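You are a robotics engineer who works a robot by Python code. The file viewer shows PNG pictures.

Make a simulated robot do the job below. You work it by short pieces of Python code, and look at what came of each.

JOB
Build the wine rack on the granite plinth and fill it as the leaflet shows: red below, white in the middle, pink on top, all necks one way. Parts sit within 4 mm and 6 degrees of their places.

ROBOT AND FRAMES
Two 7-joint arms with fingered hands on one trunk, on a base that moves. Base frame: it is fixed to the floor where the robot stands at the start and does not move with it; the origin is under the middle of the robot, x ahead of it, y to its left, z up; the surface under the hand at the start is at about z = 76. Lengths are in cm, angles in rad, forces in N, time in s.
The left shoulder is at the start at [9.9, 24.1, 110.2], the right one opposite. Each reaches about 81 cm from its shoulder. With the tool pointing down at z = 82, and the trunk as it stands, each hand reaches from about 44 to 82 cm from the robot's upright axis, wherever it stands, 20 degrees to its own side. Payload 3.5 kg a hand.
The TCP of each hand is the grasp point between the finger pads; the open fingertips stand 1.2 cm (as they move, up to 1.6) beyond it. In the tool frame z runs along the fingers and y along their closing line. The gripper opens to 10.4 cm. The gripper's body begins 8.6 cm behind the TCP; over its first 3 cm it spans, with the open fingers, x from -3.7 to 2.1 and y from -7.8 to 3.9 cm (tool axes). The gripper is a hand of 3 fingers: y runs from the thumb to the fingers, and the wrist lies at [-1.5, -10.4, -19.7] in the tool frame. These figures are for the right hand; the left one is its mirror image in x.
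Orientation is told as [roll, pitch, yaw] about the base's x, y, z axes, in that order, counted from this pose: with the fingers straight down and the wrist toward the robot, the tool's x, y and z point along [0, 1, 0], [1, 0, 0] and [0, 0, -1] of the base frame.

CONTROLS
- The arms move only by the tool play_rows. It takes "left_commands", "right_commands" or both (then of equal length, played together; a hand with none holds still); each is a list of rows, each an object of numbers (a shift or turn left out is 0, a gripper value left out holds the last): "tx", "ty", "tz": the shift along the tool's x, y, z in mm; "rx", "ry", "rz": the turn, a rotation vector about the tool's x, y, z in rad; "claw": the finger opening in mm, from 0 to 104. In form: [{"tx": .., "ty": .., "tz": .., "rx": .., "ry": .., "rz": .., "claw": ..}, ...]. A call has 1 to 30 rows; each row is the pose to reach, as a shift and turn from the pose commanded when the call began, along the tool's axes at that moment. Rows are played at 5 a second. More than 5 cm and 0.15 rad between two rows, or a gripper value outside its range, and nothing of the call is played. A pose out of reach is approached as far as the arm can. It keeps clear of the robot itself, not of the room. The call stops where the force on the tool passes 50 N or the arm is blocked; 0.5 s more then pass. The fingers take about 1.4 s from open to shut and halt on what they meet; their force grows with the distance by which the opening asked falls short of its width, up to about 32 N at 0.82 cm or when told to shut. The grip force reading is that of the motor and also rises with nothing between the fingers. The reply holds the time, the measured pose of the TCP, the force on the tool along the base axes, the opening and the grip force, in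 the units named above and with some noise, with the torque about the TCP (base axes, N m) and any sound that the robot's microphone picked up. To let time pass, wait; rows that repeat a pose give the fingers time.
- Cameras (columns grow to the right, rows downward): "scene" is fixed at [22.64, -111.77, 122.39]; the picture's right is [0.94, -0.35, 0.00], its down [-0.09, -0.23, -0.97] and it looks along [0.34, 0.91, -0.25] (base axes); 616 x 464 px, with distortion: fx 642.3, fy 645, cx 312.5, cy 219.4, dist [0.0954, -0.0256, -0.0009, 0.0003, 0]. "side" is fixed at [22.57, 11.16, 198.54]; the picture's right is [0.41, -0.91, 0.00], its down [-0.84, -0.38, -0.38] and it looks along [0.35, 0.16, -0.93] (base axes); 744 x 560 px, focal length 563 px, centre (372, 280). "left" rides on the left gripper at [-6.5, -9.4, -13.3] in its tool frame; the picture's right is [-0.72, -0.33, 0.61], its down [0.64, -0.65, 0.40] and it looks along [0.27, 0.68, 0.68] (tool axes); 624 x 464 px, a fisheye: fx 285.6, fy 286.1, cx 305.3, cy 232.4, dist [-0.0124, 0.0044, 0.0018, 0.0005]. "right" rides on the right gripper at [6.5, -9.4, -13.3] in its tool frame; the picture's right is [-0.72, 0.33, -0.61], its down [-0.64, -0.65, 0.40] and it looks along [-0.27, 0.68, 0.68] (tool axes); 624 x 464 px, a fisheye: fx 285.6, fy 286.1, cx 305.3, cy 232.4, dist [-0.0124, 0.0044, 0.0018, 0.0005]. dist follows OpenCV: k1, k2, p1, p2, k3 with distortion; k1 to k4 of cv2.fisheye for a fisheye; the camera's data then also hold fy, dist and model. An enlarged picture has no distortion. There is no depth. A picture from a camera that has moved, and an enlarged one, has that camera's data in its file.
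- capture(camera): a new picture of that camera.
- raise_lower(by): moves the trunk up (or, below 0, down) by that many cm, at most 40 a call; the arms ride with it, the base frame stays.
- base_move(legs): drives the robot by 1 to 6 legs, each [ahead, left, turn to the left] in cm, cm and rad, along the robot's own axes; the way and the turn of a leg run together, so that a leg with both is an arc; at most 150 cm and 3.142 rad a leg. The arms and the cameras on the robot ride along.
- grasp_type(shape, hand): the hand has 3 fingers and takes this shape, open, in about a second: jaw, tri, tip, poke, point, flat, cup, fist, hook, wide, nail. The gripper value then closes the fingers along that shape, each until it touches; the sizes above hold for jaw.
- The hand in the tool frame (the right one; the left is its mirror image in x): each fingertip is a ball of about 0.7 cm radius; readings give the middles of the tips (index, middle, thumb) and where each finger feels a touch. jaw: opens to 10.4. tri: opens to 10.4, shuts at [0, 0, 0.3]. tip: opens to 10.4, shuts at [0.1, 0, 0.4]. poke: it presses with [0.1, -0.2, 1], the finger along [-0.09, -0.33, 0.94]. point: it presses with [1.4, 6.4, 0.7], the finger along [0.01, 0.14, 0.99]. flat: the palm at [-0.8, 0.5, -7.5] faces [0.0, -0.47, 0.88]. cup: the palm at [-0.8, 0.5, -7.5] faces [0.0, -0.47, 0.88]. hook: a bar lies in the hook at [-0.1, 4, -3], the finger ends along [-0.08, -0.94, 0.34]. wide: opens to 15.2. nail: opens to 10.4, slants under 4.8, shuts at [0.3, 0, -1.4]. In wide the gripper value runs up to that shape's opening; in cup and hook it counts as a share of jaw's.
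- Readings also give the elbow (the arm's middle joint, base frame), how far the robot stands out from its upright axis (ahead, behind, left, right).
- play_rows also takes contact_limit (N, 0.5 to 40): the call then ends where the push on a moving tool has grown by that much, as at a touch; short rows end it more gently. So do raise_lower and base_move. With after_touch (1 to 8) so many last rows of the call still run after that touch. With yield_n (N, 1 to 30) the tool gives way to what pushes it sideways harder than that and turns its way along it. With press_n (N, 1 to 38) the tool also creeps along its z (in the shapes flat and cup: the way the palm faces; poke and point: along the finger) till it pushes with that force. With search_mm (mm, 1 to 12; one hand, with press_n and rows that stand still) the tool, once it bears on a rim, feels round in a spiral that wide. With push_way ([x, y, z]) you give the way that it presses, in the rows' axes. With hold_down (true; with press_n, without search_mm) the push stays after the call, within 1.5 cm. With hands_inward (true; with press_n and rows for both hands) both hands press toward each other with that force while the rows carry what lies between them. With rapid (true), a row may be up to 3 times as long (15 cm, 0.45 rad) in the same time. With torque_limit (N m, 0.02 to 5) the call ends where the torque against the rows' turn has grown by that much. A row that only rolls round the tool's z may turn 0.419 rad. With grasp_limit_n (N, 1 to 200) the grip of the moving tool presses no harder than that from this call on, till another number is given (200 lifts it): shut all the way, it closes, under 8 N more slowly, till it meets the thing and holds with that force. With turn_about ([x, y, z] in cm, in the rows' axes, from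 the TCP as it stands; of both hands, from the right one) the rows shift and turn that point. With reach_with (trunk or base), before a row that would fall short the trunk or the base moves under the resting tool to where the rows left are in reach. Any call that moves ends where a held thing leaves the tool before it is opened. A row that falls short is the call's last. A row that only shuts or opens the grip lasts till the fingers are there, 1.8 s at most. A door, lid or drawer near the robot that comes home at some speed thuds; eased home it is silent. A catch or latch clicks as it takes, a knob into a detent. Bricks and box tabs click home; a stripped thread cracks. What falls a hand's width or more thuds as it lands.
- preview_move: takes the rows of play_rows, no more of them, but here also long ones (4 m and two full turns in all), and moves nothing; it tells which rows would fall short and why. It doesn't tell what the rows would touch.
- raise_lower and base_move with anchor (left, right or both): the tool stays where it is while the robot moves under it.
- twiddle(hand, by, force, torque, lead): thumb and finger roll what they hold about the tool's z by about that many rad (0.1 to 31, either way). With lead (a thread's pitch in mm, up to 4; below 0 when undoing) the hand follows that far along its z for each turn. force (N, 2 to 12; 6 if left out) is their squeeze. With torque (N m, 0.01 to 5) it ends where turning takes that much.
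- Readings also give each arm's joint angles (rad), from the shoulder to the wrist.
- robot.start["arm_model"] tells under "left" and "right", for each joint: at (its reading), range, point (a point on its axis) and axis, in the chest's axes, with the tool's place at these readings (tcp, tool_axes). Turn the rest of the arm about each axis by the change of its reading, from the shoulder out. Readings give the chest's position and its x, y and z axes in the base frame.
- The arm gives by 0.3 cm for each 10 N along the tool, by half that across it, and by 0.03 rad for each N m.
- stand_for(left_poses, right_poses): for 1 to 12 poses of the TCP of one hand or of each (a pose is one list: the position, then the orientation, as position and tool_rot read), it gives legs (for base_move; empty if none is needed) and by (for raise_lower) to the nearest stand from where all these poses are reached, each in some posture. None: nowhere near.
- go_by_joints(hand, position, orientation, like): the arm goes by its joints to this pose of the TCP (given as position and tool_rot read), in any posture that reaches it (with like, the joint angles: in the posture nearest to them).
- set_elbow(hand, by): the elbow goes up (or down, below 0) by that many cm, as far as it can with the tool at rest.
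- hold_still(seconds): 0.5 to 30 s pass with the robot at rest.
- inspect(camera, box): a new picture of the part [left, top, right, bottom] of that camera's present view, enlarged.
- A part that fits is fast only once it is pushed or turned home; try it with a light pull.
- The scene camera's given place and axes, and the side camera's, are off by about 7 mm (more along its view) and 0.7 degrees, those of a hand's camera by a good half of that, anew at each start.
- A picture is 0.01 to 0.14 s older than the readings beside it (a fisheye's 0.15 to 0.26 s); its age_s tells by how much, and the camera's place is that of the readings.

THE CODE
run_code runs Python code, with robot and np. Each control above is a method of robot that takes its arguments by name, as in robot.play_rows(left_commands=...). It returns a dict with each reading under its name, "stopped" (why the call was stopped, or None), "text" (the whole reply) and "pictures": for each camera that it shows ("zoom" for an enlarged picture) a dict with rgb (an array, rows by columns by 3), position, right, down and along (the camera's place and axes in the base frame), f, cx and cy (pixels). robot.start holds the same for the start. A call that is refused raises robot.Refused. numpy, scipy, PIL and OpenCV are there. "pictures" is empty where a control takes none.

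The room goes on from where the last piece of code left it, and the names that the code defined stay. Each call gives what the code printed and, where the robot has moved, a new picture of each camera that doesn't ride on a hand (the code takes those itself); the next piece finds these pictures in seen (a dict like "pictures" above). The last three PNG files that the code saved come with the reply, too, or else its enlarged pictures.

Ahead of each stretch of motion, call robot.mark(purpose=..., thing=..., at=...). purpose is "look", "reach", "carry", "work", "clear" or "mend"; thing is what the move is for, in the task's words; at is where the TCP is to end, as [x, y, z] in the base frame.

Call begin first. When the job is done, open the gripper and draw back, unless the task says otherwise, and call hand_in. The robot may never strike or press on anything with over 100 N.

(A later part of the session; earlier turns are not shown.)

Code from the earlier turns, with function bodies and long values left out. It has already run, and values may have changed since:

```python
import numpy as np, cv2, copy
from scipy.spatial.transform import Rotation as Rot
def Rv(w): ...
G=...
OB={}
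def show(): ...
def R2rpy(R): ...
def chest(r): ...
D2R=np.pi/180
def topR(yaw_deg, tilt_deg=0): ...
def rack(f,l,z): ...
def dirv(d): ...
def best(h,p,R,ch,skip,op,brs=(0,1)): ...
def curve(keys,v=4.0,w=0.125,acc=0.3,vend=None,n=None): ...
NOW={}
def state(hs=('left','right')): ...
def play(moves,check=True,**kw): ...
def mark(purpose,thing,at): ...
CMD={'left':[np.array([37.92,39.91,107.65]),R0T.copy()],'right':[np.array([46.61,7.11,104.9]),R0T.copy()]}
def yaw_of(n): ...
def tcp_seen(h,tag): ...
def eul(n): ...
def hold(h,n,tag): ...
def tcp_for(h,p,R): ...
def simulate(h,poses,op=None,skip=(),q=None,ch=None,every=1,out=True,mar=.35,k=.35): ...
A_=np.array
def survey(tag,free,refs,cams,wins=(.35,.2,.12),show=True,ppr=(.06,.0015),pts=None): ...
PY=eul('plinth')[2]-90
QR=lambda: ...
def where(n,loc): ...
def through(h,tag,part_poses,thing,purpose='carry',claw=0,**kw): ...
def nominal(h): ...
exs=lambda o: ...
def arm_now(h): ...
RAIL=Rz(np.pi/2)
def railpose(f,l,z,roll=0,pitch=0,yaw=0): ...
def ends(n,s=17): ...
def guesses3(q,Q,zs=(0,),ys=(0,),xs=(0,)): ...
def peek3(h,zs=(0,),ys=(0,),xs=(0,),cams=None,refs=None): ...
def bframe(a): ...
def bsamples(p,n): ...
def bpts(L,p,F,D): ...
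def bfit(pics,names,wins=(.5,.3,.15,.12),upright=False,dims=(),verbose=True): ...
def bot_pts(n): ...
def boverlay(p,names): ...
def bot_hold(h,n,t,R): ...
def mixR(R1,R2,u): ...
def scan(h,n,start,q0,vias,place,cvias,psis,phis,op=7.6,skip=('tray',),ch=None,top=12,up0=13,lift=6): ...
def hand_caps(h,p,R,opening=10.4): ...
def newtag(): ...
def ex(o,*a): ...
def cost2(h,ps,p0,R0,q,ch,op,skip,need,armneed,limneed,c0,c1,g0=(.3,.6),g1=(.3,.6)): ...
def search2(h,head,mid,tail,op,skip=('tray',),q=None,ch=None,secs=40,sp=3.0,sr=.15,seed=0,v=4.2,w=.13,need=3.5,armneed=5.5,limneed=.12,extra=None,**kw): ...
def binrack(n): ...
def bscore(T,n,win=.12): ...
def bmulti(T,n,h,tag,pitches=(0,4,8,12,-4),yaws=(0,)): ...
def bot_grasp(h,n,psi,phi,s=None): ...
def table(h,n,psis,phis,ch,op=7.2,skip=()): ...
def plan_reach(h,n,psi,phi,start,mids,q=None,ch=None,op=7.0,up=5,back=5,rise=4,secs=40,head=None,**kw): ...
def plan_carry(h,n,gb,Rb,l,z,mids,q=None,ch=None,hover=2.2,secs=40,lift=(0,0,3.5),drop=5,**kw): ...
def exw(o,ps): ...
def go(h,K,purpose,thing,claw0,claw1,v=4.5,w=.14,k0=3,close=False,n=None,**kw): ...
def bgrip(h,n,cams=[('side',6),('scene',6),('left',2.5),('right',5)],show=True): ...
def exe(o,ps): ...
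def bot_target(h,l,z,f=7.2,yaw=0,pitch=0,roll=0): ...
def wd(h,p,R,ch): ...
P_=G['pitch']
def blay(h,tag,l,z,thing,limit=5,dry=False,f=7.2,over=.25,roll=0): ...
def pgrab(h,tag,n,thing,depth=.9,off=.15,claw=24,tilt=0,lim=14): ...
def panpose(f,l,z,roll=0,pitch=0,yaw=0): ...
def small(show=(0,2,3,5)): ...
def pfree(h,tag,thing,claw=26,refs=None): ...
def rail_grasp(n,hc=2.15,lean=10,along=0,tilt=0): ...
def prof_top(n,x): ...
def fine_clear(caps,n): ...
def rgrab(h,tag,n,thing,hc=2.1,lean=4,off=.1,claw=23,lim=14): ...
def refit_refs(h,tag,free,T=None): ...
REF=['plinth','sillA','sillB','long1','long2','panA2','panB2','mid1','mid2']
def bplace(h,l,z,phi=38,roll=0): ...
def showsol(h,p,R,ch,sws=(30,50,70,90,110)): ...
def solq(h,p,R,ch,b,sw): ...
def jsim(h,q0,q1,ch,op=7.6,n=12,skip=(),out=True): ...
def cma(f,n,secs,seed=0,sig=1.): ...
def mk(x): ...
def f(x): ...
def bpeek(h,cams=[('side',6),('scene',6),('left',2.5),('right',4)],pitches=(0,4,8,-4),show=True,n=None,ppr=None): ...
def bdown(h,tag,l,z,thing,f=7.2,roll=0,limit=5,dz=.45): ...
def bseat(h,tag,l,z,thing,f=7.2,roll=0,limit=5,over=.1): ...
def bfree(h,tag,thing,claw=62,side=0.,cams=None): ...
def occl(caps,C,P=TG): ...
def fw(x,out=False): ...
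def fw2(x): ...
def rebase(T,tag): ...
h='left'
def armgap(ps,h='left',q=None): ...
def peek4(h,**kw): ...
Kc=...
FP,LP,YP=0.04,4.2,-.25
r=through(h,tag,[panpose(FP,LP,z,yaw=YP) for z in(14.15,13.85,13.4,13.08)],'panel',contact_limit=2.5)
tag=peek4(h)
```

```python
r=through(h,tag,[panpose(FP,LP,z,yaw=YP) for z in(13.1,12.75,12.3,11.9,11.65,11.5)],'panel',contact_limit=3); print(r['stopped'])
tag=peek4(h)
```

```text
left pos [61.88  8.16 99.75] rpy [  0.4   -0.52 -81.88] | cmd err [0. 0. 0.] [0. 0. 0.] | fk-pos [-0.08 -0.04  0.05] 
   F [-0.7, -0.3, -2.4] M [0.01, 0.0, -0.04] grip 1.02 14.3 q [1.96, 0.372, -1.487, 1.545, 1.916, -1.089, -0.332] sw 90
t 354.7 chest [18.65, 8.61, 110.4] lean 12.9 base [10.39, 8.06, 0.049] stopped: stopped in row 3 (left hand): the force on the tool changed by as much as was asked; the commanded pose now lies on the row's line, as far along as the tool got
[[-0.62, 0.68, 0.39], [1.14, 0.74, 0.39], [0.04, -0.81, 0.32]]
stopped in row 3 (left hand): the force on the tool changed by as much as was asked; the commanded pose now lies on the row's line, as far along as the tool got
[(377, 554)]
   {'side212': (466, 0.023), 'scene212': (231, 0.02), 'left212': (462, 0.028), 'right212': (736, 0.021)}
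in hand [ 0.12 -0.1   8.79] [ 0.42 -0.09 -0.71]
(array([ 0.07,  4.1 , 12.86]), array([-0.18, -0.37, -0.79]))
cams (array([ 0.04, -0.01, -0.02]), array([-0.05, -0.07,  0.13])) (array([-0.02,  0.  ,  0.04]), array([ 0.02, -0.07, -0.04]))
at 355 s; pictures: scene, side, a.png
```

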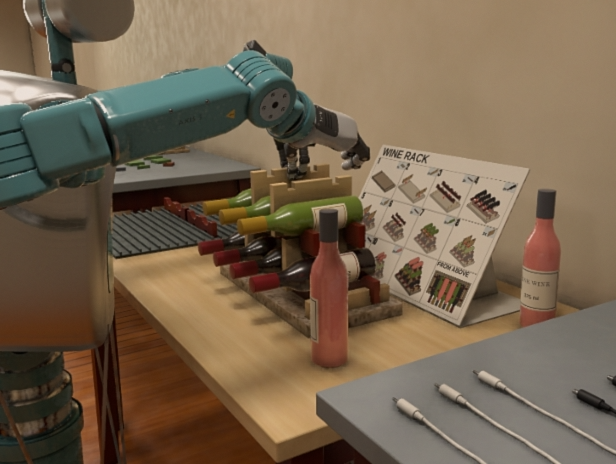

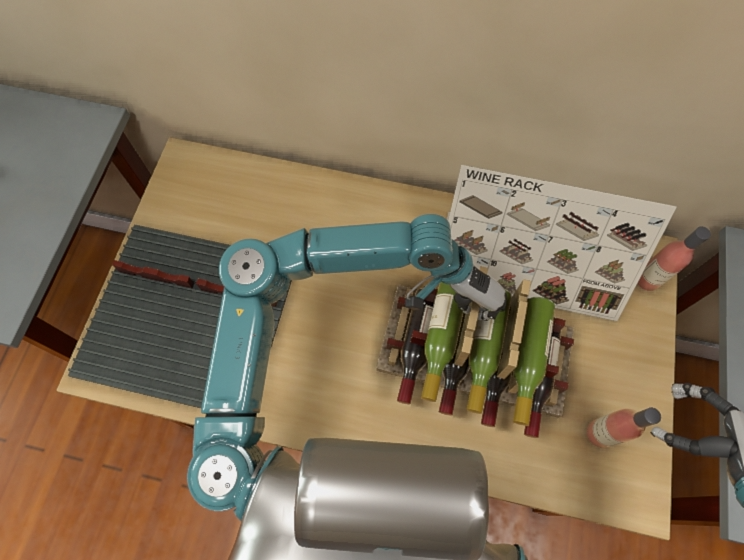

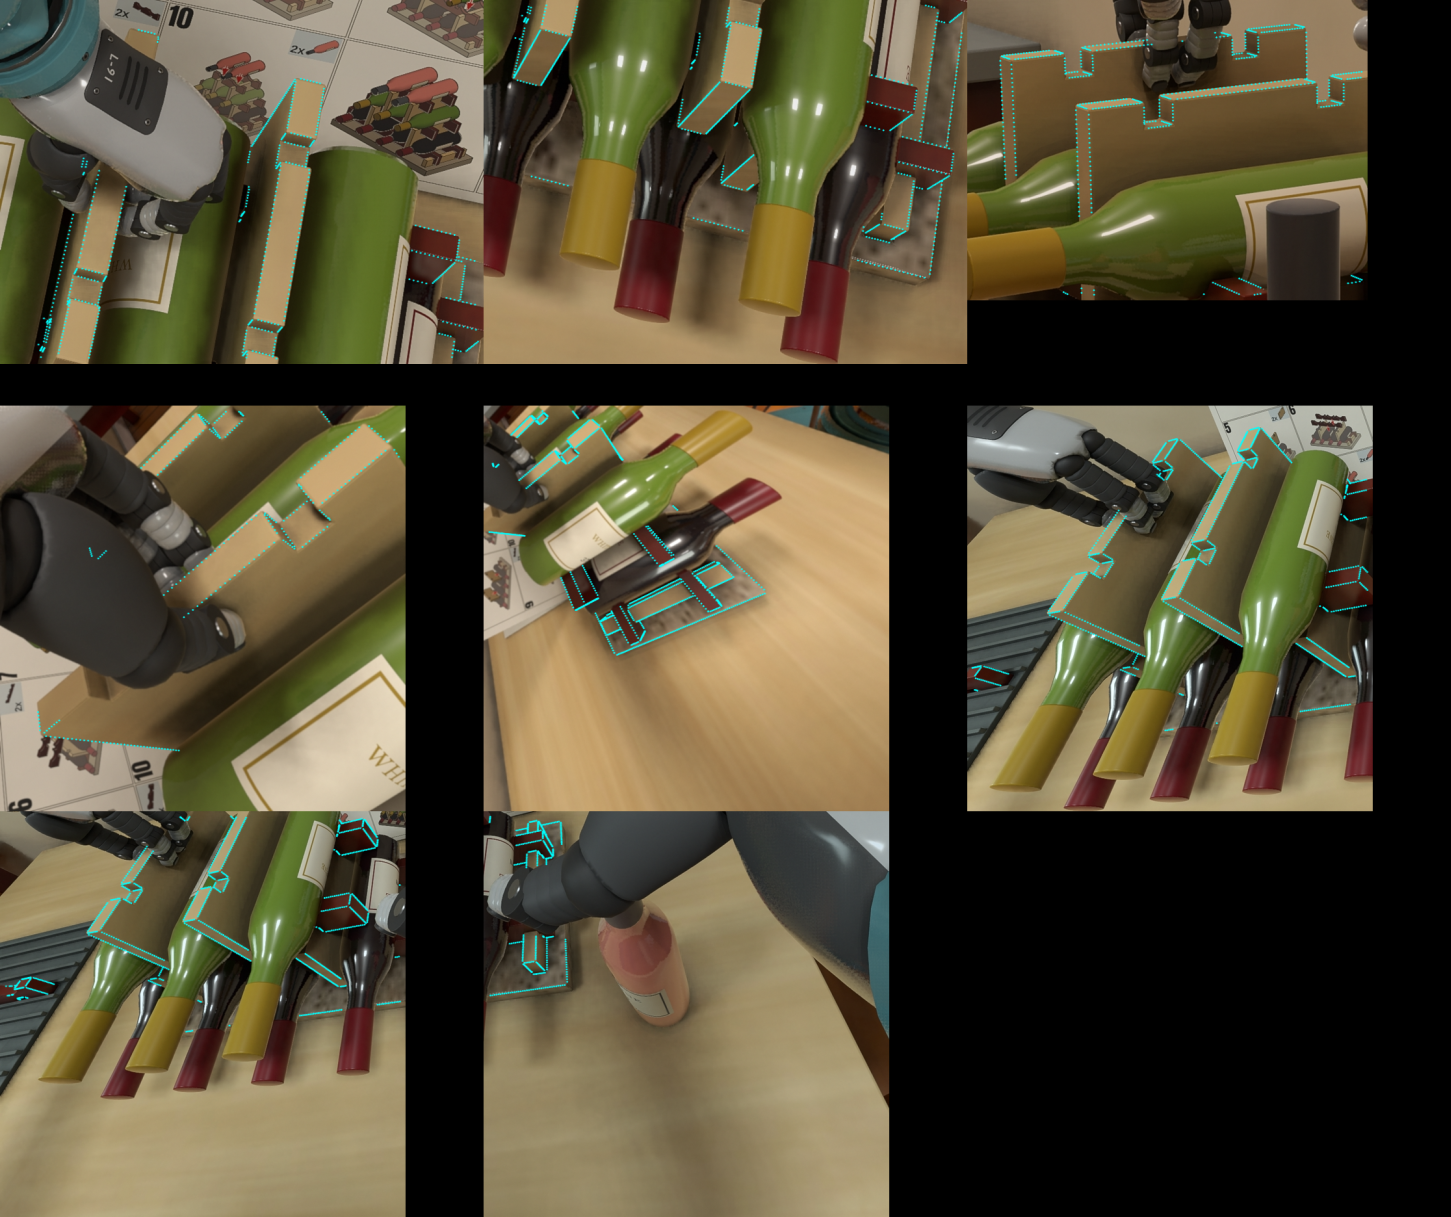

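```python
r=through(h,tag,[panpose(.03,4.21,z,yaw=-.2) for z in(12.96,12.9,12.7,12.3,11.9,11.65,11.5)],'panel',contact_limit=3); print(r['stopped'])
tag=peek4(h)
```

```text
left pos [61.8   8.34 98.57] rpy [  0.06  -0.29 -81.53] | cmd err [0. 0. 0.] [0. 0. 0.] | fk-pos [-0.02 -0.06 -0.03] 
   F [0.1, -1.1, 1.0] M [-0.03, 0.01, 0.03] grip 1.04 14.2 q [1.937, 0.379, -1.496, 1.557, 1.897, -1.075, -0.323] sw 90
t 356.8 chest [18.64, 8.6, 110.41] lean 12.9 base [10.39, 8.06, 0.049] stopped: stopped in row 7 (left hand): the force on the tool changed by as much as was asked; the commanded pose now lies on the row's line, as far along as the tool got
[[-0.65, 0.67, 0.33], [1.06, 0.7, 0.4], [0.02, -0.82, 0.3]]
stopped in row 7 (left hand): the force on the tool changed by as much as was asked; the commanded pose now lies on the row's line, as far along as the tool got
[(347, 544)]
   {'side213': (463, 0.029), 'scene213': (250, 0.024), 'left213': (428, 0.026), 'right213': (738, 0.02)}
in hand [ 0.14 -0.02  8.79] [-0.14  0.03 -1.03]
(array([ 0.03,  4.21, 11.69]), array([-0.52, -0.02,  0.03]))
cams (array([ 0.07, -0.01,  0.05]), array([-0.08, -0.01,  0.16])) (array([ 0.02, -0.04,  0.02]), array([ 0.03, -0.05, -0.01]))
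at 357 s; pictures: scene, side, a.png
```

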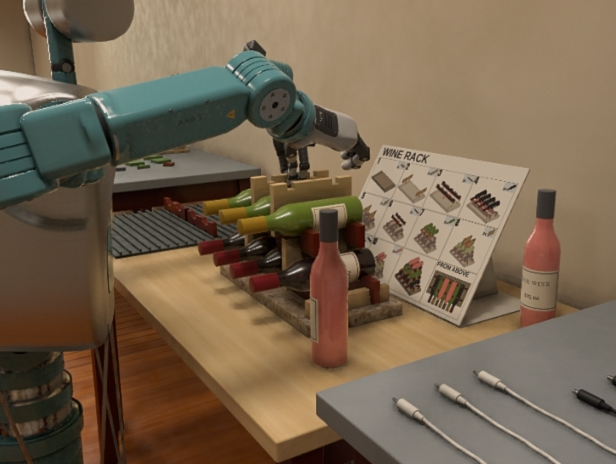

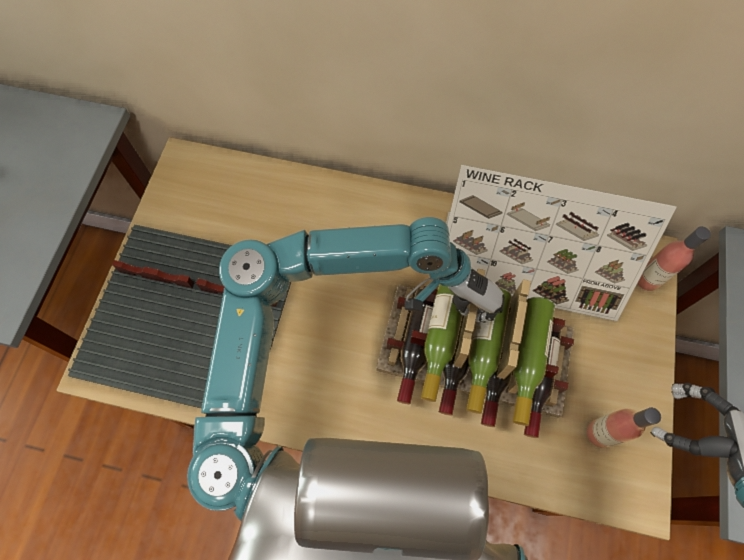

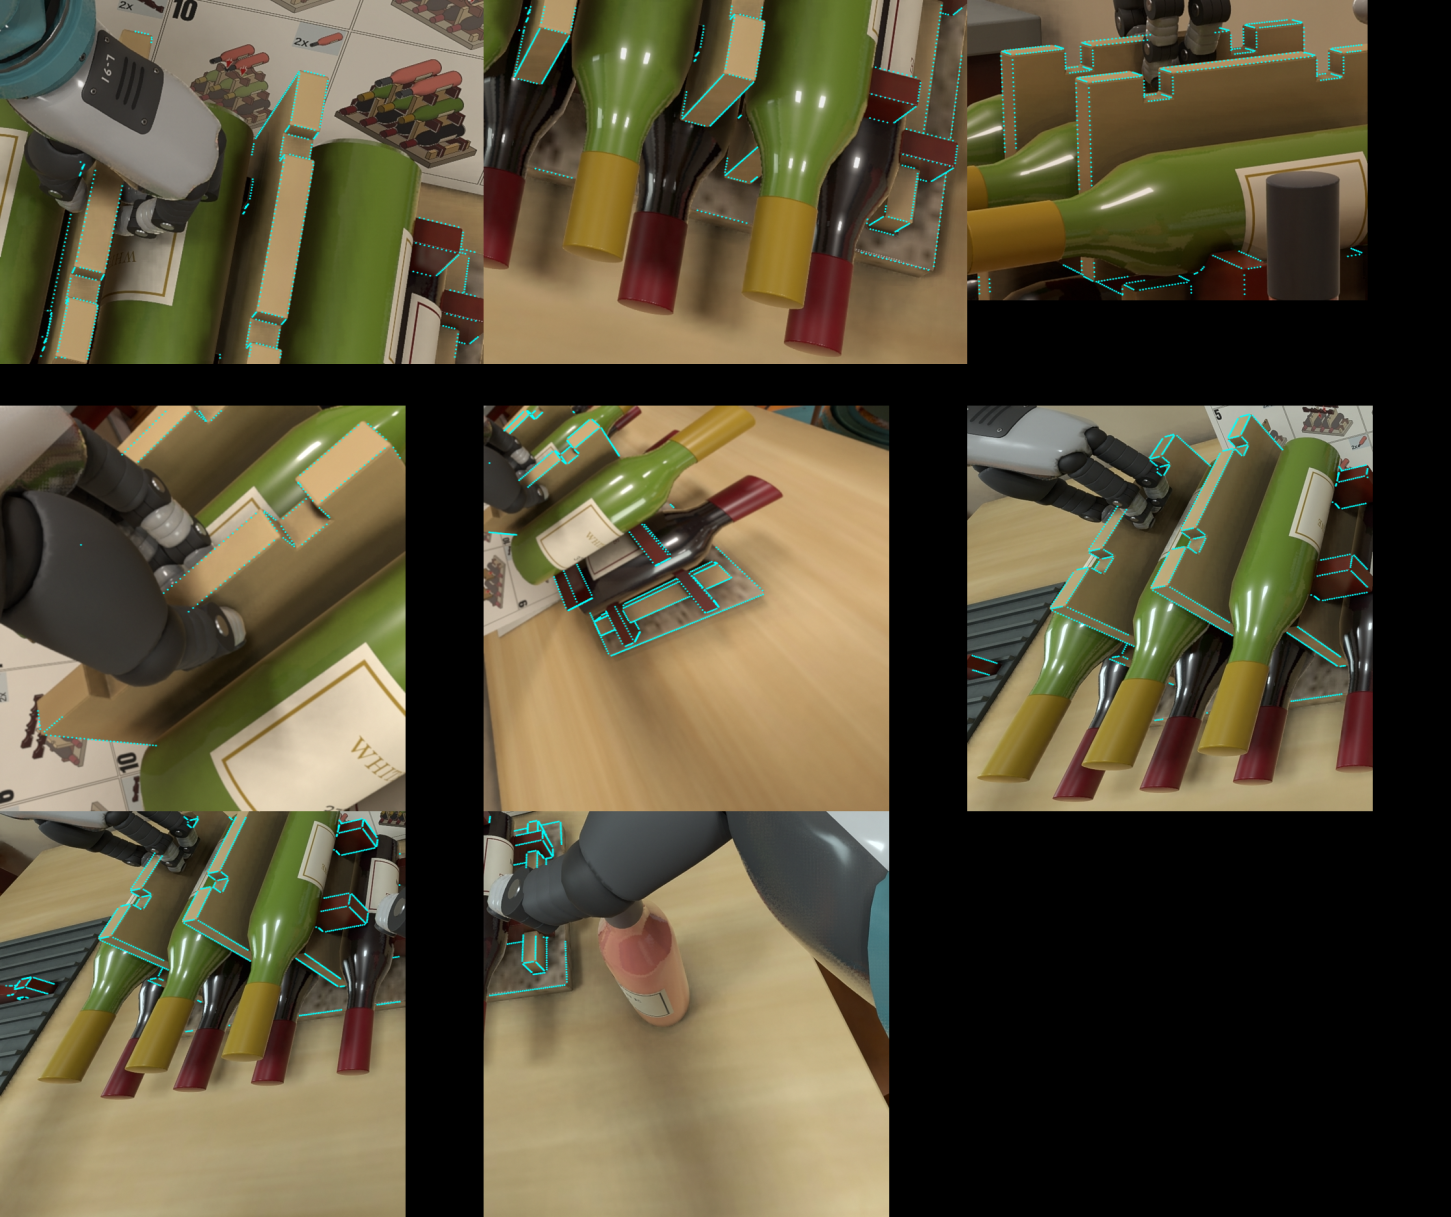

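```python
tag=pfree(h,tag,'panel',26)
REF.append('panB1'); bpeek.refs=list(REF); ch=chest(NOW)
for n in('panA1','panB1'): print(n,[np.round(where(n,(s,0,G['Hp'])),2) for s in(G['rs'],-G['rs'])])
for n in('shortA','shortB'):
    gp,Rg=rail_grasp(n,3.0,0); print(n,np.round(gp,2),best(h,gp,Rg,ch,(n,'tray'),2.3))
for f_ in(4.83,-4.78):
    for lean in(0,4,8):
      for z in(19.04,23):
        Rt=topR(PY)@Rv([-lean*D2R,0,0]); print(f_,lean,z,best(h,rack(f_,-.05,z+3.37),Rt,ch,(),1.4))
showsol(h,rack(4.8,0,22.4),topR(PY),ch,(70,90,110,130)); showsol(h,rack(-4.8,0,22.4),topR(PY),ch,(70,90,110,130))
```

```text
left pos [61.8   8.35 98.55] rpy [  0.06  -0.29 -81.53] | cmd err [-0.05  0.09 -0.04] [ 0.11 -0.04 -0.18] | fk-pos [-0.04 -0.03 -0.03] 
   F [1.0, 0.3, 0.4] M [0.0, -0.05, -0.03] grip 2.42 0.1 q [1.937, 0.379, -1.496, 1.557, 1.897, -1.077, -0.323] sw 90
t 358.0 chest [18.64, 8.61, 110.41] lean 12.9 base [10.39, 8.06, 0.049] stopped: None
None [[-0.54, 1.96, 0.35], [1.16, 1.96, 0.37], [0.07, -2.11, 0.26]]
   {'side214': (467, 0.031), 'scene214': (245, 0.023), 'left214': (417, 0.027), 'right214': (336, 0.017)}
[('left214', array([ 0.08, -0.02,  0.04]), array([-0.07, -0.02,  0.1 ])), ('right214', array([ 0.01, -0.03,  0.05]), array([ 0.  , -0.07, -0.01]))]
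panB1 (array([ 0.02,  4.22, 11.68]), array([ 0.09, -0.04, -0.03]))
panA1 [array([ 4.85, -4.34, 21.41]), array([-4.76, -4.31, 21.4 ])]
panB1 [array([ 4.82,  4.2 , 21.42]), array([-4.79,  4.2 , 21.41])]
shortA [52.19 57.77 79.97] (2.8, np.float64(34.70870993824987), {0: [(25, 95)], 1: [(55, 95)]})
shortB [48.25 77.41 79.97] (2.8, np.float64(48.90638476640876), {0: [(-15, 100), (170, 175)], 1: [(-10, 100), (170, 175)]})
4.83 0 19.04 (1.8, np.float64(48.08448339710712), {0: [(70, 165)], 1: [(70, 165)]})
4.83 0 23 (4.4, np.float64(49.08447849356652), {0: [(75, 165)], 1: [(75, 165)]})
4.83 4 19.04 (1.8, np.float64(47.02295819492741), {0: [(70, 165)], 1: [(70, 165)]})
4.83 4 23 (4.5, np.float64(47.980969812382334), {0: [(75, 165)], 1: [(75, 165)]})
4.83 8 19.04 (1.8, np.float64(46.009389793875414), {0: [(70, 165)], 1: [(70, 165)]})
4.83 8 23 (4.6, np.float64(46.914752361467926), {0: [(75, 165)], 1: [(75, 165)]})
-4.78 0 19.04 (1.8, np.float64(42.22110380237188), {0: [(90, 160)], 1: [(90, 160)]})
-4.78 0 23 (4.4, np.float64(43.356546122925714), {0: [(95, 160)], 1: [(95, 160)]})
-4.78 4 19.04 (1.8, np.float64(41.3233862003213), {0: [(95, 160)], 1: [(95, 160)]})
-4.78 4 23 (4.5, np.float64(42.41034206176317), {0: [(95, 155)], 1: [(95, 155)]})
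-4.78 8 19.04 (1.8, np.float64(40.47446414742574), {0: [(95, 160)], 1: [(95, 160)]})
-4.78 8 23 (4.6, np.float64(41.50075045049601), {0: [(100, 155)], 1: [(100, 155)]})
  b 0 sw 70 [ 1.76 -0.07 -1.17  1.4   0.77 -1.87  1.32] mar 0.13
  b 0 sw 90 [ 1.96 -0.01 -1.43  1.4   1.07 -1.69  1.46] mar 0.32
  b 0 sw 110 [ 2.18 -0.01 -1.7   1.4   1.33 -1.47  1.55] mar 0.39
  b 0 sw 130 [ 2.39 -0.07 -1.97  1.4   1.58 -1.24  1.57] mar 0.33
  b 1 sw 70 [ 1.76 -0.07 -1.17  1.4  -2.37  1.87 -1.82] mar 0.13
  b 1 sw 90 [ 1.96 -0.01 -1.43  1.4  -2.08  1.69 -1.68] mar 0.32
  b 1 sw 110 [ 2.18 -0.01 -1.7   1.4  -1.81  1.47 -1.59] mar 0.39
  b 1 sw 130 [ 2.39 -0.07 -1.97  1.4  -1.56  1.24 -1.57] mar 0.33
  b 0 sw 70 [ 1.72 -0.11 -1.16  1.72  0.83 -2.12  1.58] mar -0.11
  b 0 sw 90 [ 1.96 -0.03 -1.38  1.72  1.12 -1.89  1.74] mar 0.12
  b 0 sw 110 [ 2.22 -0.01 -1.62  1.72  1.36 -1.63  1.84] mar 0.38
  b 0 sw 130 [ 2.47 -0.06 -1.85  1.72  1.57 -1.36  1.86] mar 0.35
  b 1 sw 70 [ 1.72 -0.11 -1.16  1.72 -2.31  2.12 -1.56] mar -0.11
  b 1 sw 90 [ 1.96 -0.03 -1.38  1.72 -2.02  1.89 -1.4 ] mar 0.12
  b 1 sw 110 [ 2.22 -0.01 -1.62  1.72 -1.78  1.63 -1.31] mar 0.38
  b 1 sw 130 [ 2.47 -0.06 -1.85  1.72 -1.57  1.36 -1.28] mar 0.35
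at 358 s; pictures: scene, side, a.png
```

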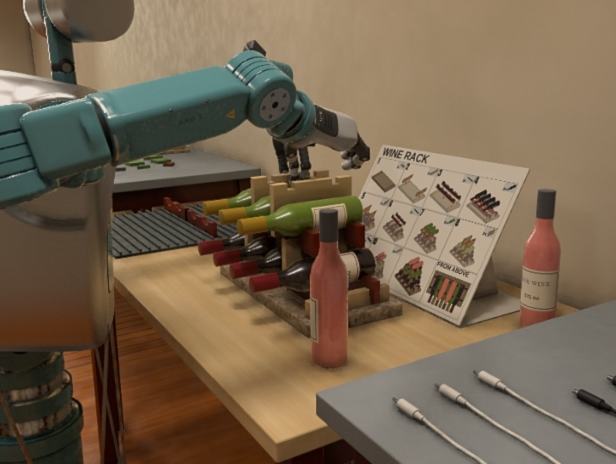

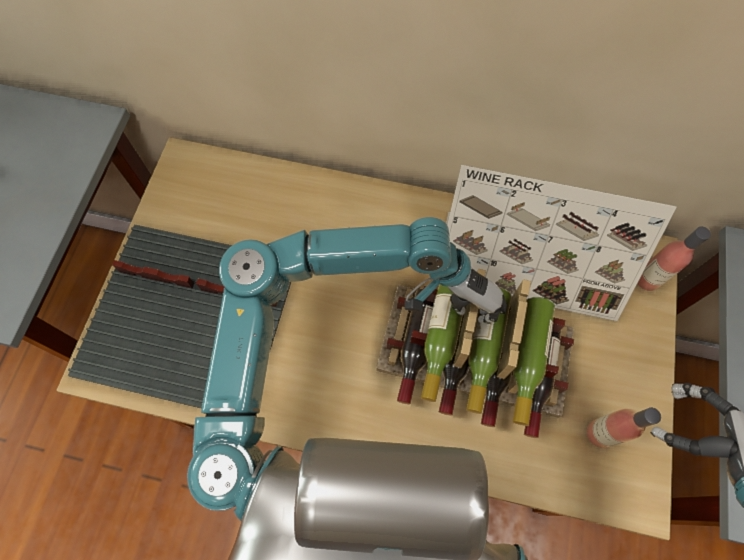

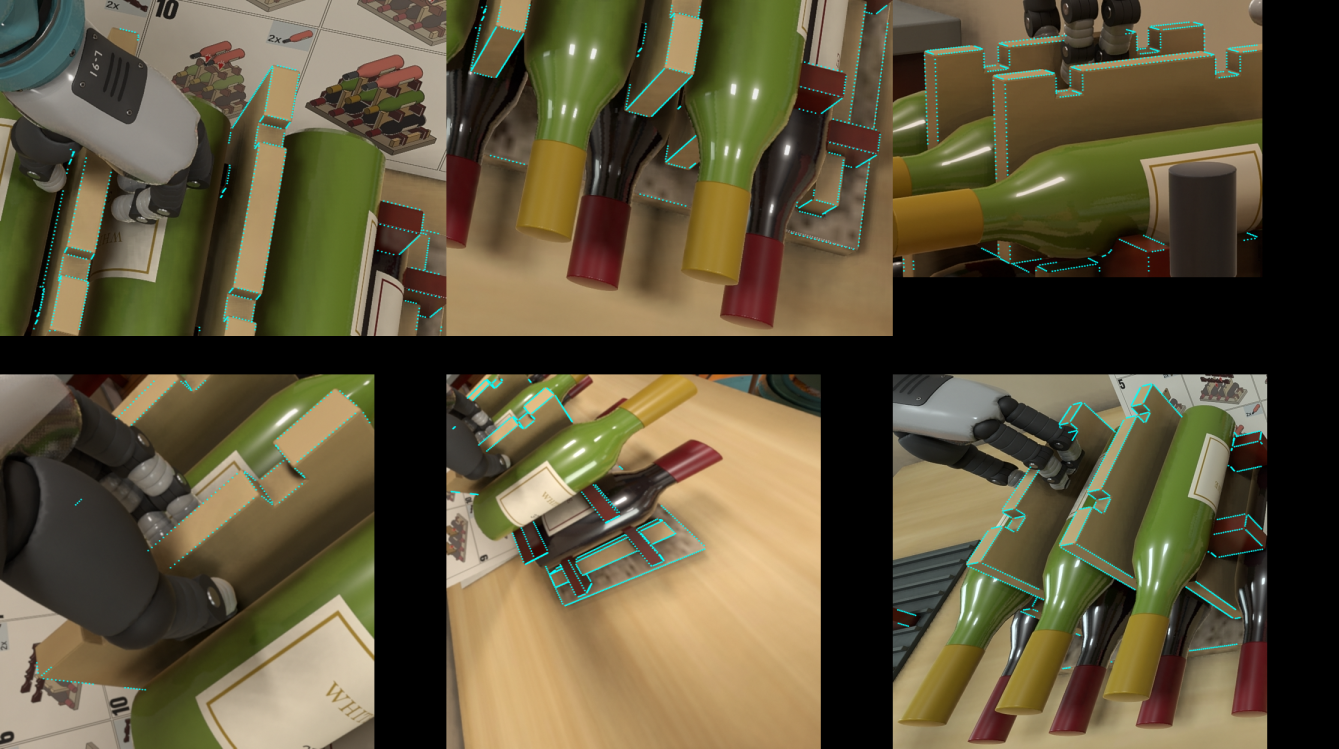

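```python
for tilt in(-18,-10,0,10,18):
    print('tilt',tilt,[best(h,rack(f_,-.05,z+3.37),topR(PY,tilt),ch,(),1.4,brs=(0,))[1:] for f_ in(4.8,-4.8) for z in(19,24)])
    for n in('shortA','shortB'):
        gp,Rg=rail_grasp(n,3.0,0,tilt=tilt); print('   ',n,best(h,gp,Rg,ch,(n,'tray'),2.3,brs=(0,)))
print(RAIL)
```

```text
tilt -18 [(np.float64(43.682925447128426), {0: [(40, 165)]}), (np.float64(44.959595511046054), {0: [(50, 165)]}), (np.float64(37.14475767412356), {0: [(70, 160)]}), (np.float64(38.63806769970327), {0: [(75, 150)]})]
    shortA (2.4, np.float64(38.91703828998626), {0: [(20, 95)]})
    shortB (2.4, np.float64(54.28430073412052), {0: [(-15, 115)]})
tilt -10 [(np.float64(45.5851342240932), {0: [(55, 165)]}), (np.float64(46.9028089758895), {0: [(60, 170)]}), (np.float64(39.36419069761976), {0: [(80, 160)]}), (np.float64(40.88286360908151), {0: [(85, 155)]})]
    shortA (2.6, np.float64(36.93942773522274), {0: [(20, 95)]})
    shortB (2.6, np.float64(51.86658137898843), {0: [(-15, 105)]})
tilt 0 [(np.float64(48.055756062473804), {0: [(70, 165)]}), (np.float64(49.36439174471093), {0: [(75, 165)]}), (np.float64(42.20060115431969), {0: [(90, 160)]}), (np.float64(43.68498849004387), {0: [(95, 155)]})]
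    shortA (2.8, np.float64(34.70870993824987), {0: [(25, 95)]})
    shortB (2.8, np.float64(48.90638476640876), {0: [(-15, 100), (170, 175)]})
tilt 10 [(np.float64(50.550293756187685), {0: [(80, 150)]}), (np.float64(51.79231684216502), {0: [(85, 155)]}), (np.float64(45.020742395998404), {0: [(100, 155)]}), (np.float64(46.41098071501173), {0: [(105, 160)]})]
    shortA (2.7, np.float64(32.86508858252996), {0: [(25, 95)]})
    shortB (2.7, np.float64(46.118701476965185), {0: [(-15, 95), (165, 175)]})
tilt 18 [(np.float64(52.51314447017071), {0: [(90, 130)]}), (np.float64(53.666819951096656), {0: [(95, 130)]}), (np.float64(47.21403805220436), {0: [(110, 140)]}), (np.float64(48.49394406225799), {0: [(115, 145)]})]
    shortA (2.6, np.float64(31.755507185073633), {0: [(30, 100)]})
    shortB (2.6, np.float64(44.0967149585236), {0: [(-15, 95)]})
[[ 0. -1.  0.]
 [ 1.  0.  0.]
 [ 0.  0.  1.]]
at 358 s; pictures: none, as the robot has not moved
```

```python
def rgrab(h,tag,n,thing,hc=2.1,lean=4,off=.1,claw=23,lim=14,tilt=0,along=0):
    gp,Rg=rail_grasp(n,hc,lean,along,tilt); fw=A_([*dirv(yaw_of(n))[:2],0]); CMD[h]=list(tcp_seen(h,tag)); p0=CMD[h][0]; g1=gp-fw*off; g2=gp-fw*off*.3
    ps=curve([tuple(CMD[h]),(g1+(p0-g1)*[0,0,.7],Rg),(g1,Rg)],v=1.5); mark('reach',thing,gp)
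    r=play({h:(ps+[(g2,Rg)]*2,[claw]*len(ps)+[claw-4,0])},grasp_limit_n=lim); state([h]); print(r.get(h+'_touch'),r[h+'_fingertips']); return r
t,R=CMD[h]; gp,Rg=rail_grasp('shortA',3.0,0,tilt=-10); pre=gp+[0,0,3.6]
K=search2(h,[(t,R),(t+[0,0,5],R)],[(A_([61,20,106.]),mixR(R,Rg,.25)),(A_([55,48,97.]),mixR(R,Rg,.8))],[(pre+[0,0,6],Rg),(pre,Rg)],2.6,secs=40,v=4.6,w=.14,extra=exw,limneed=.25)
ps=curve(K,v=4.6,w=.14); q=simulate(h,ps,2.6,every=3); print(simulate.W)
if simulate.W['short']==0 and simulate.W['hand'][0]>.3 and simulate.W['arm'][0]>6 and simulate.W['lim']>.15:
    r=go(h,K,'reach','short rail',26,26,v=4.6,w=.14)
    tag=newtag(); p0=OB['shortA']['p'].copy(); survey(tag,{'shortA':[0,1,3,5]},['shortB'],[('side',6),('scene',6),('left',3)]); print(OB['shortA']['p']-p0,eul('shortA'))
```

```text
cost 9.5 -> 8.6 in 86 rounds {'hand': 0.5, 'held': 99, 'arm': 16.3, 'body': 12.8} {'hand': 1.8, 'held': 99, 'arm': 19.2, 'body': 22.8}
   via [ 62.6  10.2 108.6] [ -7.  -6. -55.]
   via [ 61.8  33.  105. ] [-19.  -4. -22.]
1 [61.8  8.3 99.4] sw 89 [ 1.95  0.37 -1.49  1.55  1.91 -1.09 -0.32] (17.3, 'panB1') (0.5, 'panB1') 
4 [ 62.3   9.4 106.3] sw 90 [ 2.08  0.44 -1.46  1.57  1.92 -1.08 -0.03] (23.9, 'panB1') (5.7, 'panB1') 
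7 [ 62.3  18.4 107.2] sw 89 [ 2.13  0.76 -1.51  1.8   1.84 -1.02  0.34] (28.7, 'g1') (9.7, 'panB1') 
10 [ 61.   31.7 104.1] sw 85 [ 2.11  1.15 -1.55  1.95  1.79 -1.03  0.45] (28.7, 'tray') (15.9, 'mid1') 
13 [57.6 43.7 98.3] sw 83 [ 2.07  1.5  -1.62  2.06  1.65 -1.03  0.47] (26.1, 'tray') (17.2, 'shortA') 
16 [53.6 54.1 90.6] sw 88 [ 1.97  1.76 -1.73  2.07  1.46 -0.92  0.46] (25.4, 'tray') (8.7, 'shortA') 
19 [52.2 57.8 84.2] sw 96 [ 1.88  1.8  -1.87  2.01  1.33 -0.73  0.49] (20.1, 'shortA') (2.4, 'shortA') 
20 [52.2 57.8 83.6] sw 97 [ 1.88  1.8  -1.89  2.01  1.32 -0.71  0.5 ] (19.5, 'shortA') (1.8, 'shortA') 
{'arm': (17.3, 'panB1'), 'hand': (0.5, 'panB1'), 'held': (99, ''), 'short': 0, 'lim': 0.43, 'sw': 97, 'n': 20}
left pos [52.06 57.89 83.99] rpy [-9.57  0.06 11.34] | cmd err [-0.12  0.07  0.42] [0.41 0.14 0.13] | fk-pos [ 0.12 -0.02  0.05] 
   F [0.1, -0.5, 0.5] M [0.02, 0.05, -0.01] grip 2.45 0.0 q [1.833, 1.801, -1.831, 2.021, 1.314, -0.717, 0.511] sw 97
t 362.5 chest [18.78, 8.62, 110.36] lean 13.0 base [10.39, 8.06, 0.049] stopped: None
None [[-0.54, 1.96, 0.35], [1.16, 1.96, 0.37], [0.07, -2.11, 0.26]]
   {'side215': (58, 0.023), 'scene215': (123, 0.019), 'left215': (170, 0.028)}
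[('left215', array([0.03, 0.01, 0.08]), array([ 0.04, -0.05, -0.  ]))]
[-0.01 -0.   -0.  ] [ -0.46   0.   101.24]
at 362 s; pictures: scene, side, a.png
```

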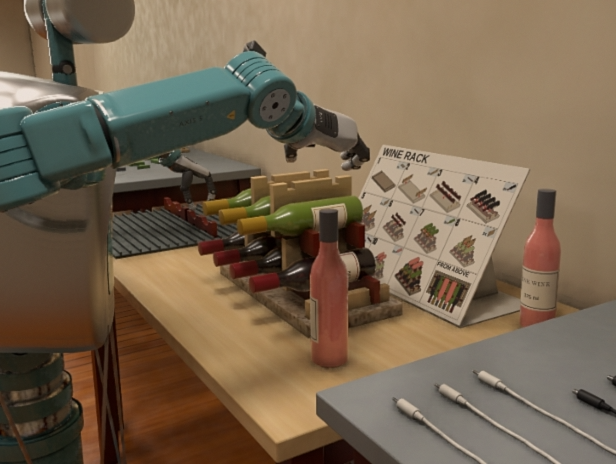

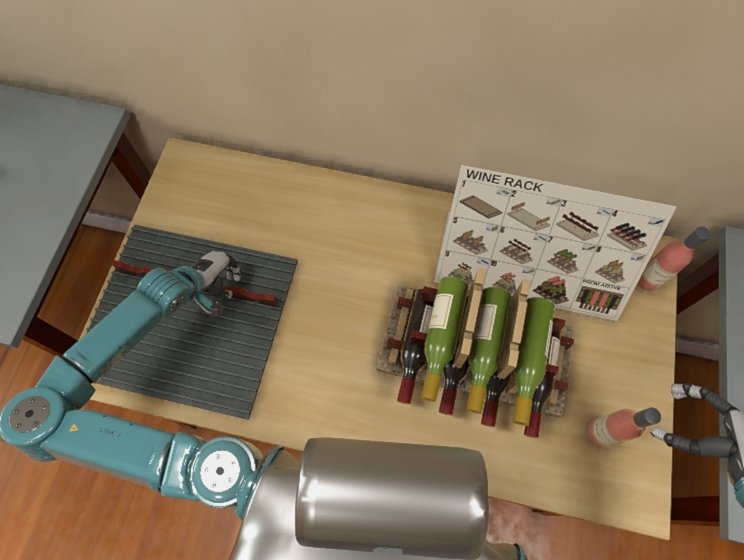

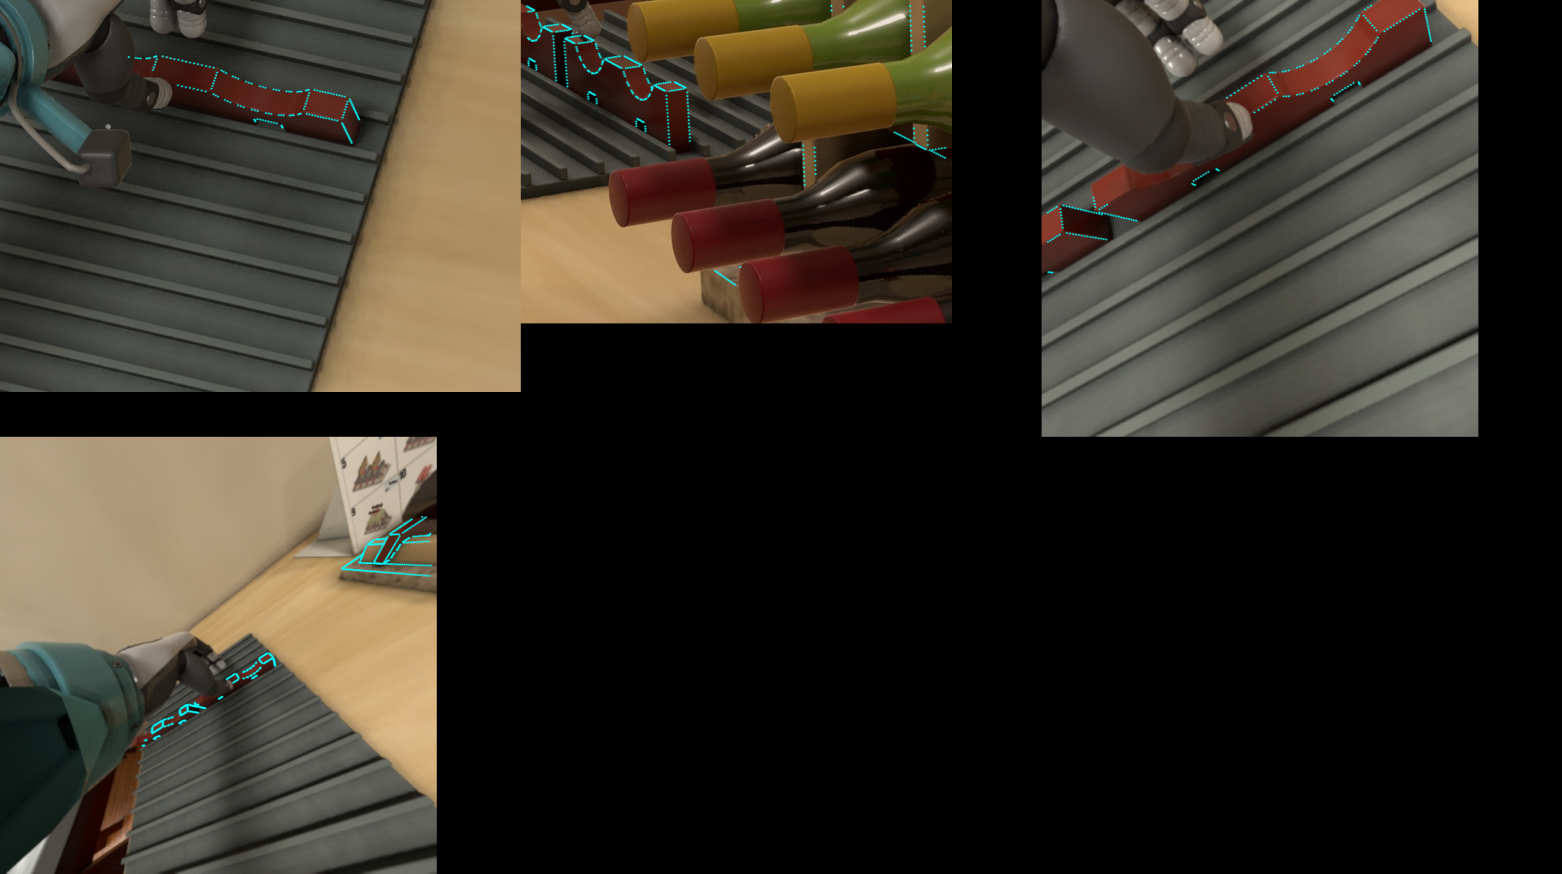

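```python
r=rgrab(h,tag,'shortA','short rail',hc=3.0,lean=0,off=-.1,claw=26,tilt=-10)
tag=newtag(); survey(tag,{'shortA':range(6)},['shortB'],[('side',6),('scene',6),('left',3)]); hold(h,'shortA',tag); print(eul('shortA'))
nominal(h); t,R=tcp_seen(h,tag); CMD[h]=[t,R]; ch=chest(NOW)
tp,tR=tcp_for(h,*railpose(4.83,-.07,22.6)); print(tp,np.degrees(R2rpy(tR)))
Kc=search2(h,[(t,R),(t+[0,0,5],R)],[(A_([57,48,99.]),mixR(R,tR,.3)),(A_([66,18,112.]),mixR(R,tR,.85))],[(tp+[0,0,5],tR),(tp,tR)],1.4,secs=45,v=4.3,w=.135,need=4,extra=exe,limneed=.25)
ps=curve(Kc,v=4.3,w=.135); simulate(h,ps,1.4,every=2); print(simulate.W,armgap(ps))
```

```text
left pos [52.02 57.87 79.65] rpy [-10.03   0.17  11.29] | cmd err [-0.18  0.05 -0.31] [-0.06  0.16  0.05] | fk-pos [ 0.07 -0.06  0.13] 
   F [-0.2, 0.6, 0.3] M [0.01, 0.0, -0.01] grip 1.11 14.2 q [1.761, 1.752, -1.92, 1.97, 1.239, -0.567, 0.567] sw 104
t 365.5 chest [18.73, 8.62, 110.4] lean 12.9 base [10.39, 8.06, 0.049] stopped: None
[[-0.61, 0.74, 0.42], [1.14, 0.7, 0.47], [0.05, -0.72, 0.25]] [[-0.59, 1.1, 0.42], [1.07, 1.17, 0.42], [-0.16, -1.16, 0.25]]
   {'side216': (60, 0.02), 'scene216': (78, 0.017), 'left216': (117, 0.016)}
[('left216', array([-0.04,  0.08,  0.03]), array([0.04, 0.01, 0.11]))]
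in hand [0.27 0.01 3.17] [0.8  9.89 0.24]
[  0.96   0.04 101.07]
[ 67.4    5.1  103.88] [-9.89  0.    9.65]
cost 5.9 -> 5.7 in 96 rounds {'hand': 2.4, 'held': 0.6, 'arm': 16.7, 'body': 22.8} {'hand': 3.6, 'held': 1.2, 'arm': 18.6, 'body': 8.4}
   via [60.4 46.2 98.3] [-10.   0.  10.]
   via [ 65.5  27.5 107.9] [-10.  -0.  10.]
1 [52.  57.9 80.5] sw 102 [ 1.77  1.76 -1.9   1.98  1.25 -0.59  0.55] (17.2, 'shortB') (3.1, 'table') (0.0, 'tray') 
3 [53.  56.5 85.1] sw 95 [ 1.83  1.77 -1.79  2.04  1.3  -0.76  0.57] (21.5, 'shortB') (7.8, 'table') (4.1, 'shortB') 
5 [56.1 52.3 91.3] sw 88 [ 1.91  1.65 -1.66  2.1   1.32 -0.98  0.71] (25.2, 'tray') (13.9, 'table') (10.9, 'tray') 
7 [59.3 46.9 96.6] sw 84 [ 2.    1.46 -1.58  2.1   1.33 -1.16  0.88] (26.1, 'tray') (19.2, 'table') (16.1, 'tray') 
9 [ 61.8  40.6 101.1] sw 84 [ 2.07  1.24 -1.52  2.07  1.35 -1.3   1.05] (28.4, 'tray') (22.3, 'mid1') (14.1, 'mid1') 
11 [ 63.8  33.5 104.7] sw 86 [ 2.13  1.   -1.5   2.    1.36 -1.41  1.21] (28.9, 'tray') (18.0, 'mid1') (10.9, 'g1') 
13 [ 65.3  25.8 107.2] sw 90 [ 2.18  0.75 -1.49  1.89  1.36 -1.47  1.34] (28.2, 'panB1') (14.1, 'g1') (8.1, 'g1') 
15 [ 66.3  17.8 108.3] sw 95 [ 2.2   0.49 -1.49  1.75  1.36 -1.5   1.45] (25.1, 'panB1') (10.4, 'panB1') (5.6, 'panB1') 
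17 [ 67.    9.9 108.1] sw 99 [ 2.2   0.25 -1.51  1.58  1.34 -1.51  1.52] (22.5, 'panB1') (7.3, 'panB1') (5.4, 'panB1') 
19 [ 67.4   5.6 105.7] sw 101 [ 2.17  0.12 -1.54  1.49  1.3  -1.48  1.57] (19.7, 'panB1') (5.1, 'panB1') (3.0, 'panB1') 
21 [ 67.4   5.1 103.9] sw 101 [ 2.14  0.11 -1.56  1.51  1.27 -1.46  1.6 ] (17.8, 'panB1') (3.6, 'panB1') (1.2, 'panB1') 
{'arm': (17.2, 'shortB'), 'hand': (3.1, 'table'), 'held': (0.0, 'tray'), 'short': 0, 'lim': 0.41, 'sw': 101, 'n': 21} 22.6
at 366 s; pictures: scene, side, a.png
```

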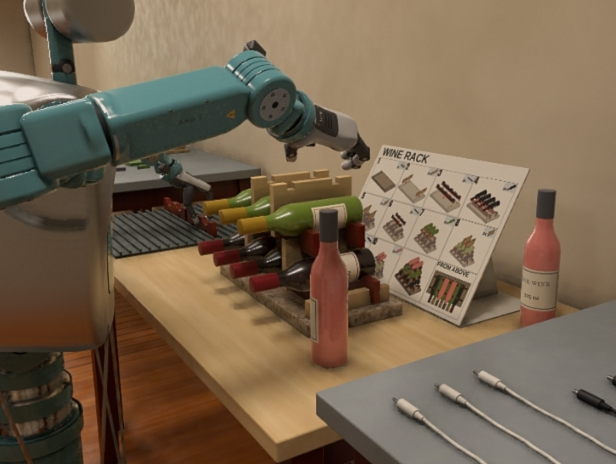

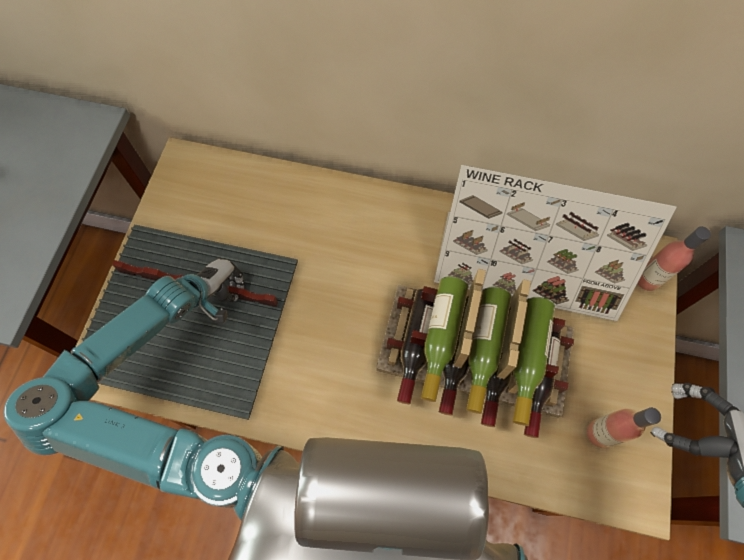

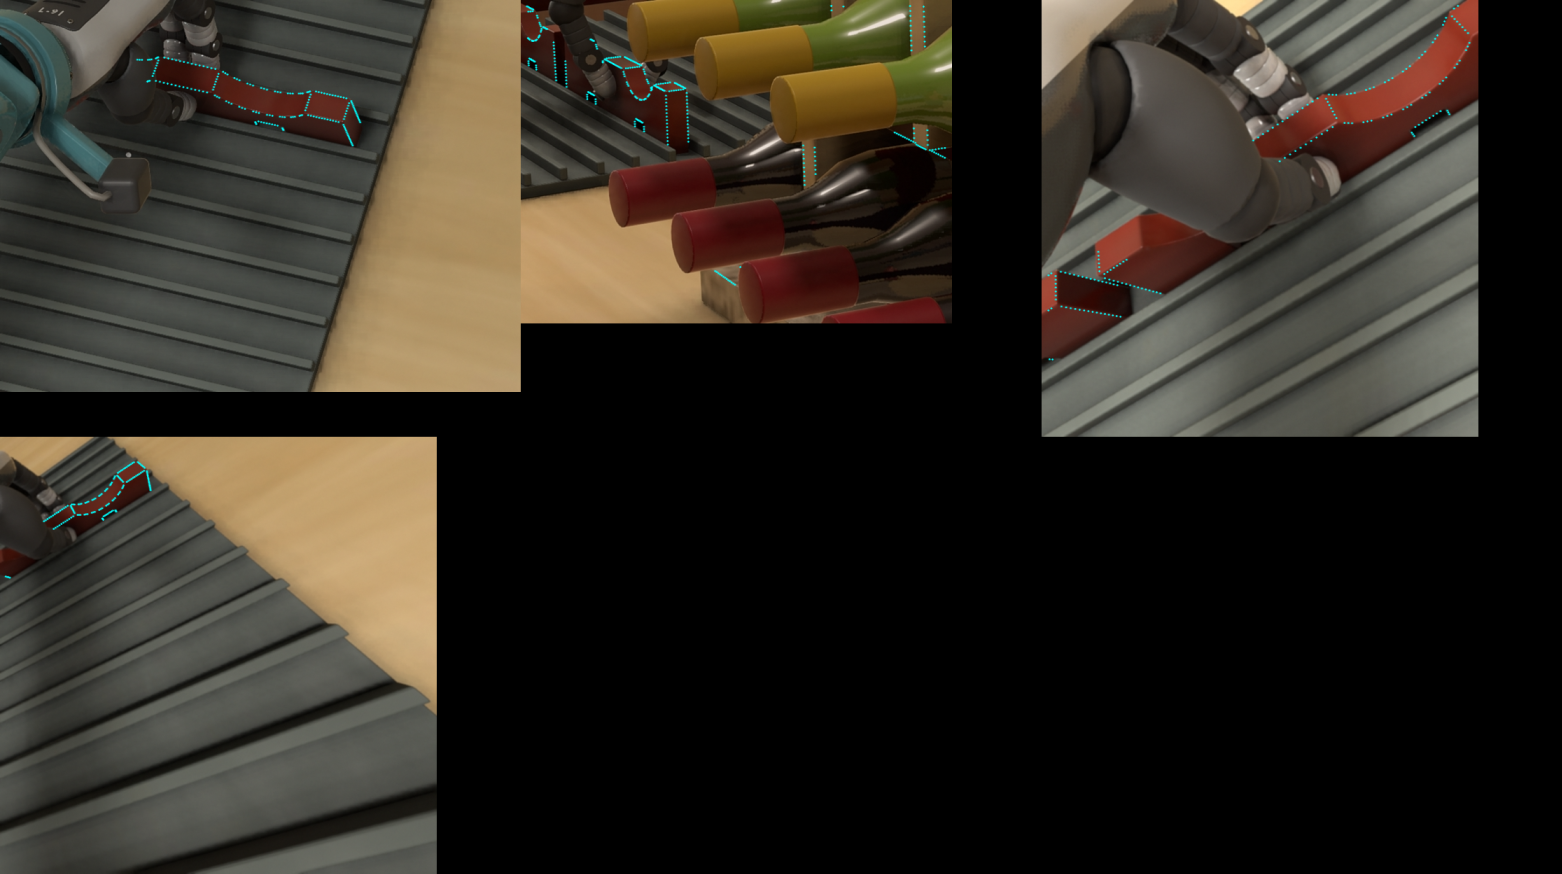

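```python
r=go(h,Kc,'carry','short rail',0,0,v=4.3,w=.135)
tag=peek4(h,xs=(0,4,-4),ys=(0,2,-2))
def rinfo(n):
    o=OB[n]; e=np.degrees(Rot.from_matrix(QR().T@o['R']@RAIL.T).as_euler('xyz')); print(n,'centre',np.round(where(n,(0,0,0)),2),'rpy',np.round(e,2),'notch roofs',np.round(where(n,(P_/2,0,G['drb'])),2),np.round(where(n,(-P_/2,0,G['drb'])),2))
rinfo('shortA')
```

```text
left pos [ 67.26   5.12 104.2 ] rpy [-10.08  -0.29   9.45] | cmd err [-0.14  0.02  0.32] [-0.14 -0.31 -0.19] | fk-pos [-0.05  0.07 -0.14] 
   F [-0.3, 0.8, -0.5] M [-0.03, -0.01, -0.02] grip 1.12 14.3 q [2.182, 0.112, -1.607, 1.517, 1.304, -1.419, 1.614] sw 105
t 370.1 chest [18.59, 8.69, 110.39] lean 12.9 base [10.39, 8.06, 0.049] stopped: None
[[-0.51, 0.7, 0.43], [1.09, 0.67, 0.39], [-0.04, -0.67, 0.2]] [[-0.59, 1.1, 0.42], [1.07, 1.17, 0.42], [-0.02, -1.2, 0.09]]
[(128, 234), (128, 234), (129, 232), (128, 234), (128, 233), (128, 234), (130, 230), (129, 232), (130, 232)]
   {'side217': (150, 0.033), 'scene217': (180, 0.016), 'left217': (497, 0.036), 'right217': (750, 0.022)}
in hand [0.29 0.03 3.15] [ 1.16  9.85 -0.4 ]
(array([ 4.79, -0.04, 22.93]), array([ 0.63,  0.27, 90.18]))
cams (array([ 0.03, -0.06,  0.11]), array([-0.  , -0.21,  0.1 ])) (array([ 0.02, -0.04,  0.05]), array([0.01, 0.01, 0.01]))
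shortA centre [ 4.79 -0.04 22.93] rpy [-0.27  0.63  0.17] notch roofs [ 4.79  4.23 24.13] [ 4.82 -4.29 24.17]
at 370 s; pictures: scene, side, a.png
```

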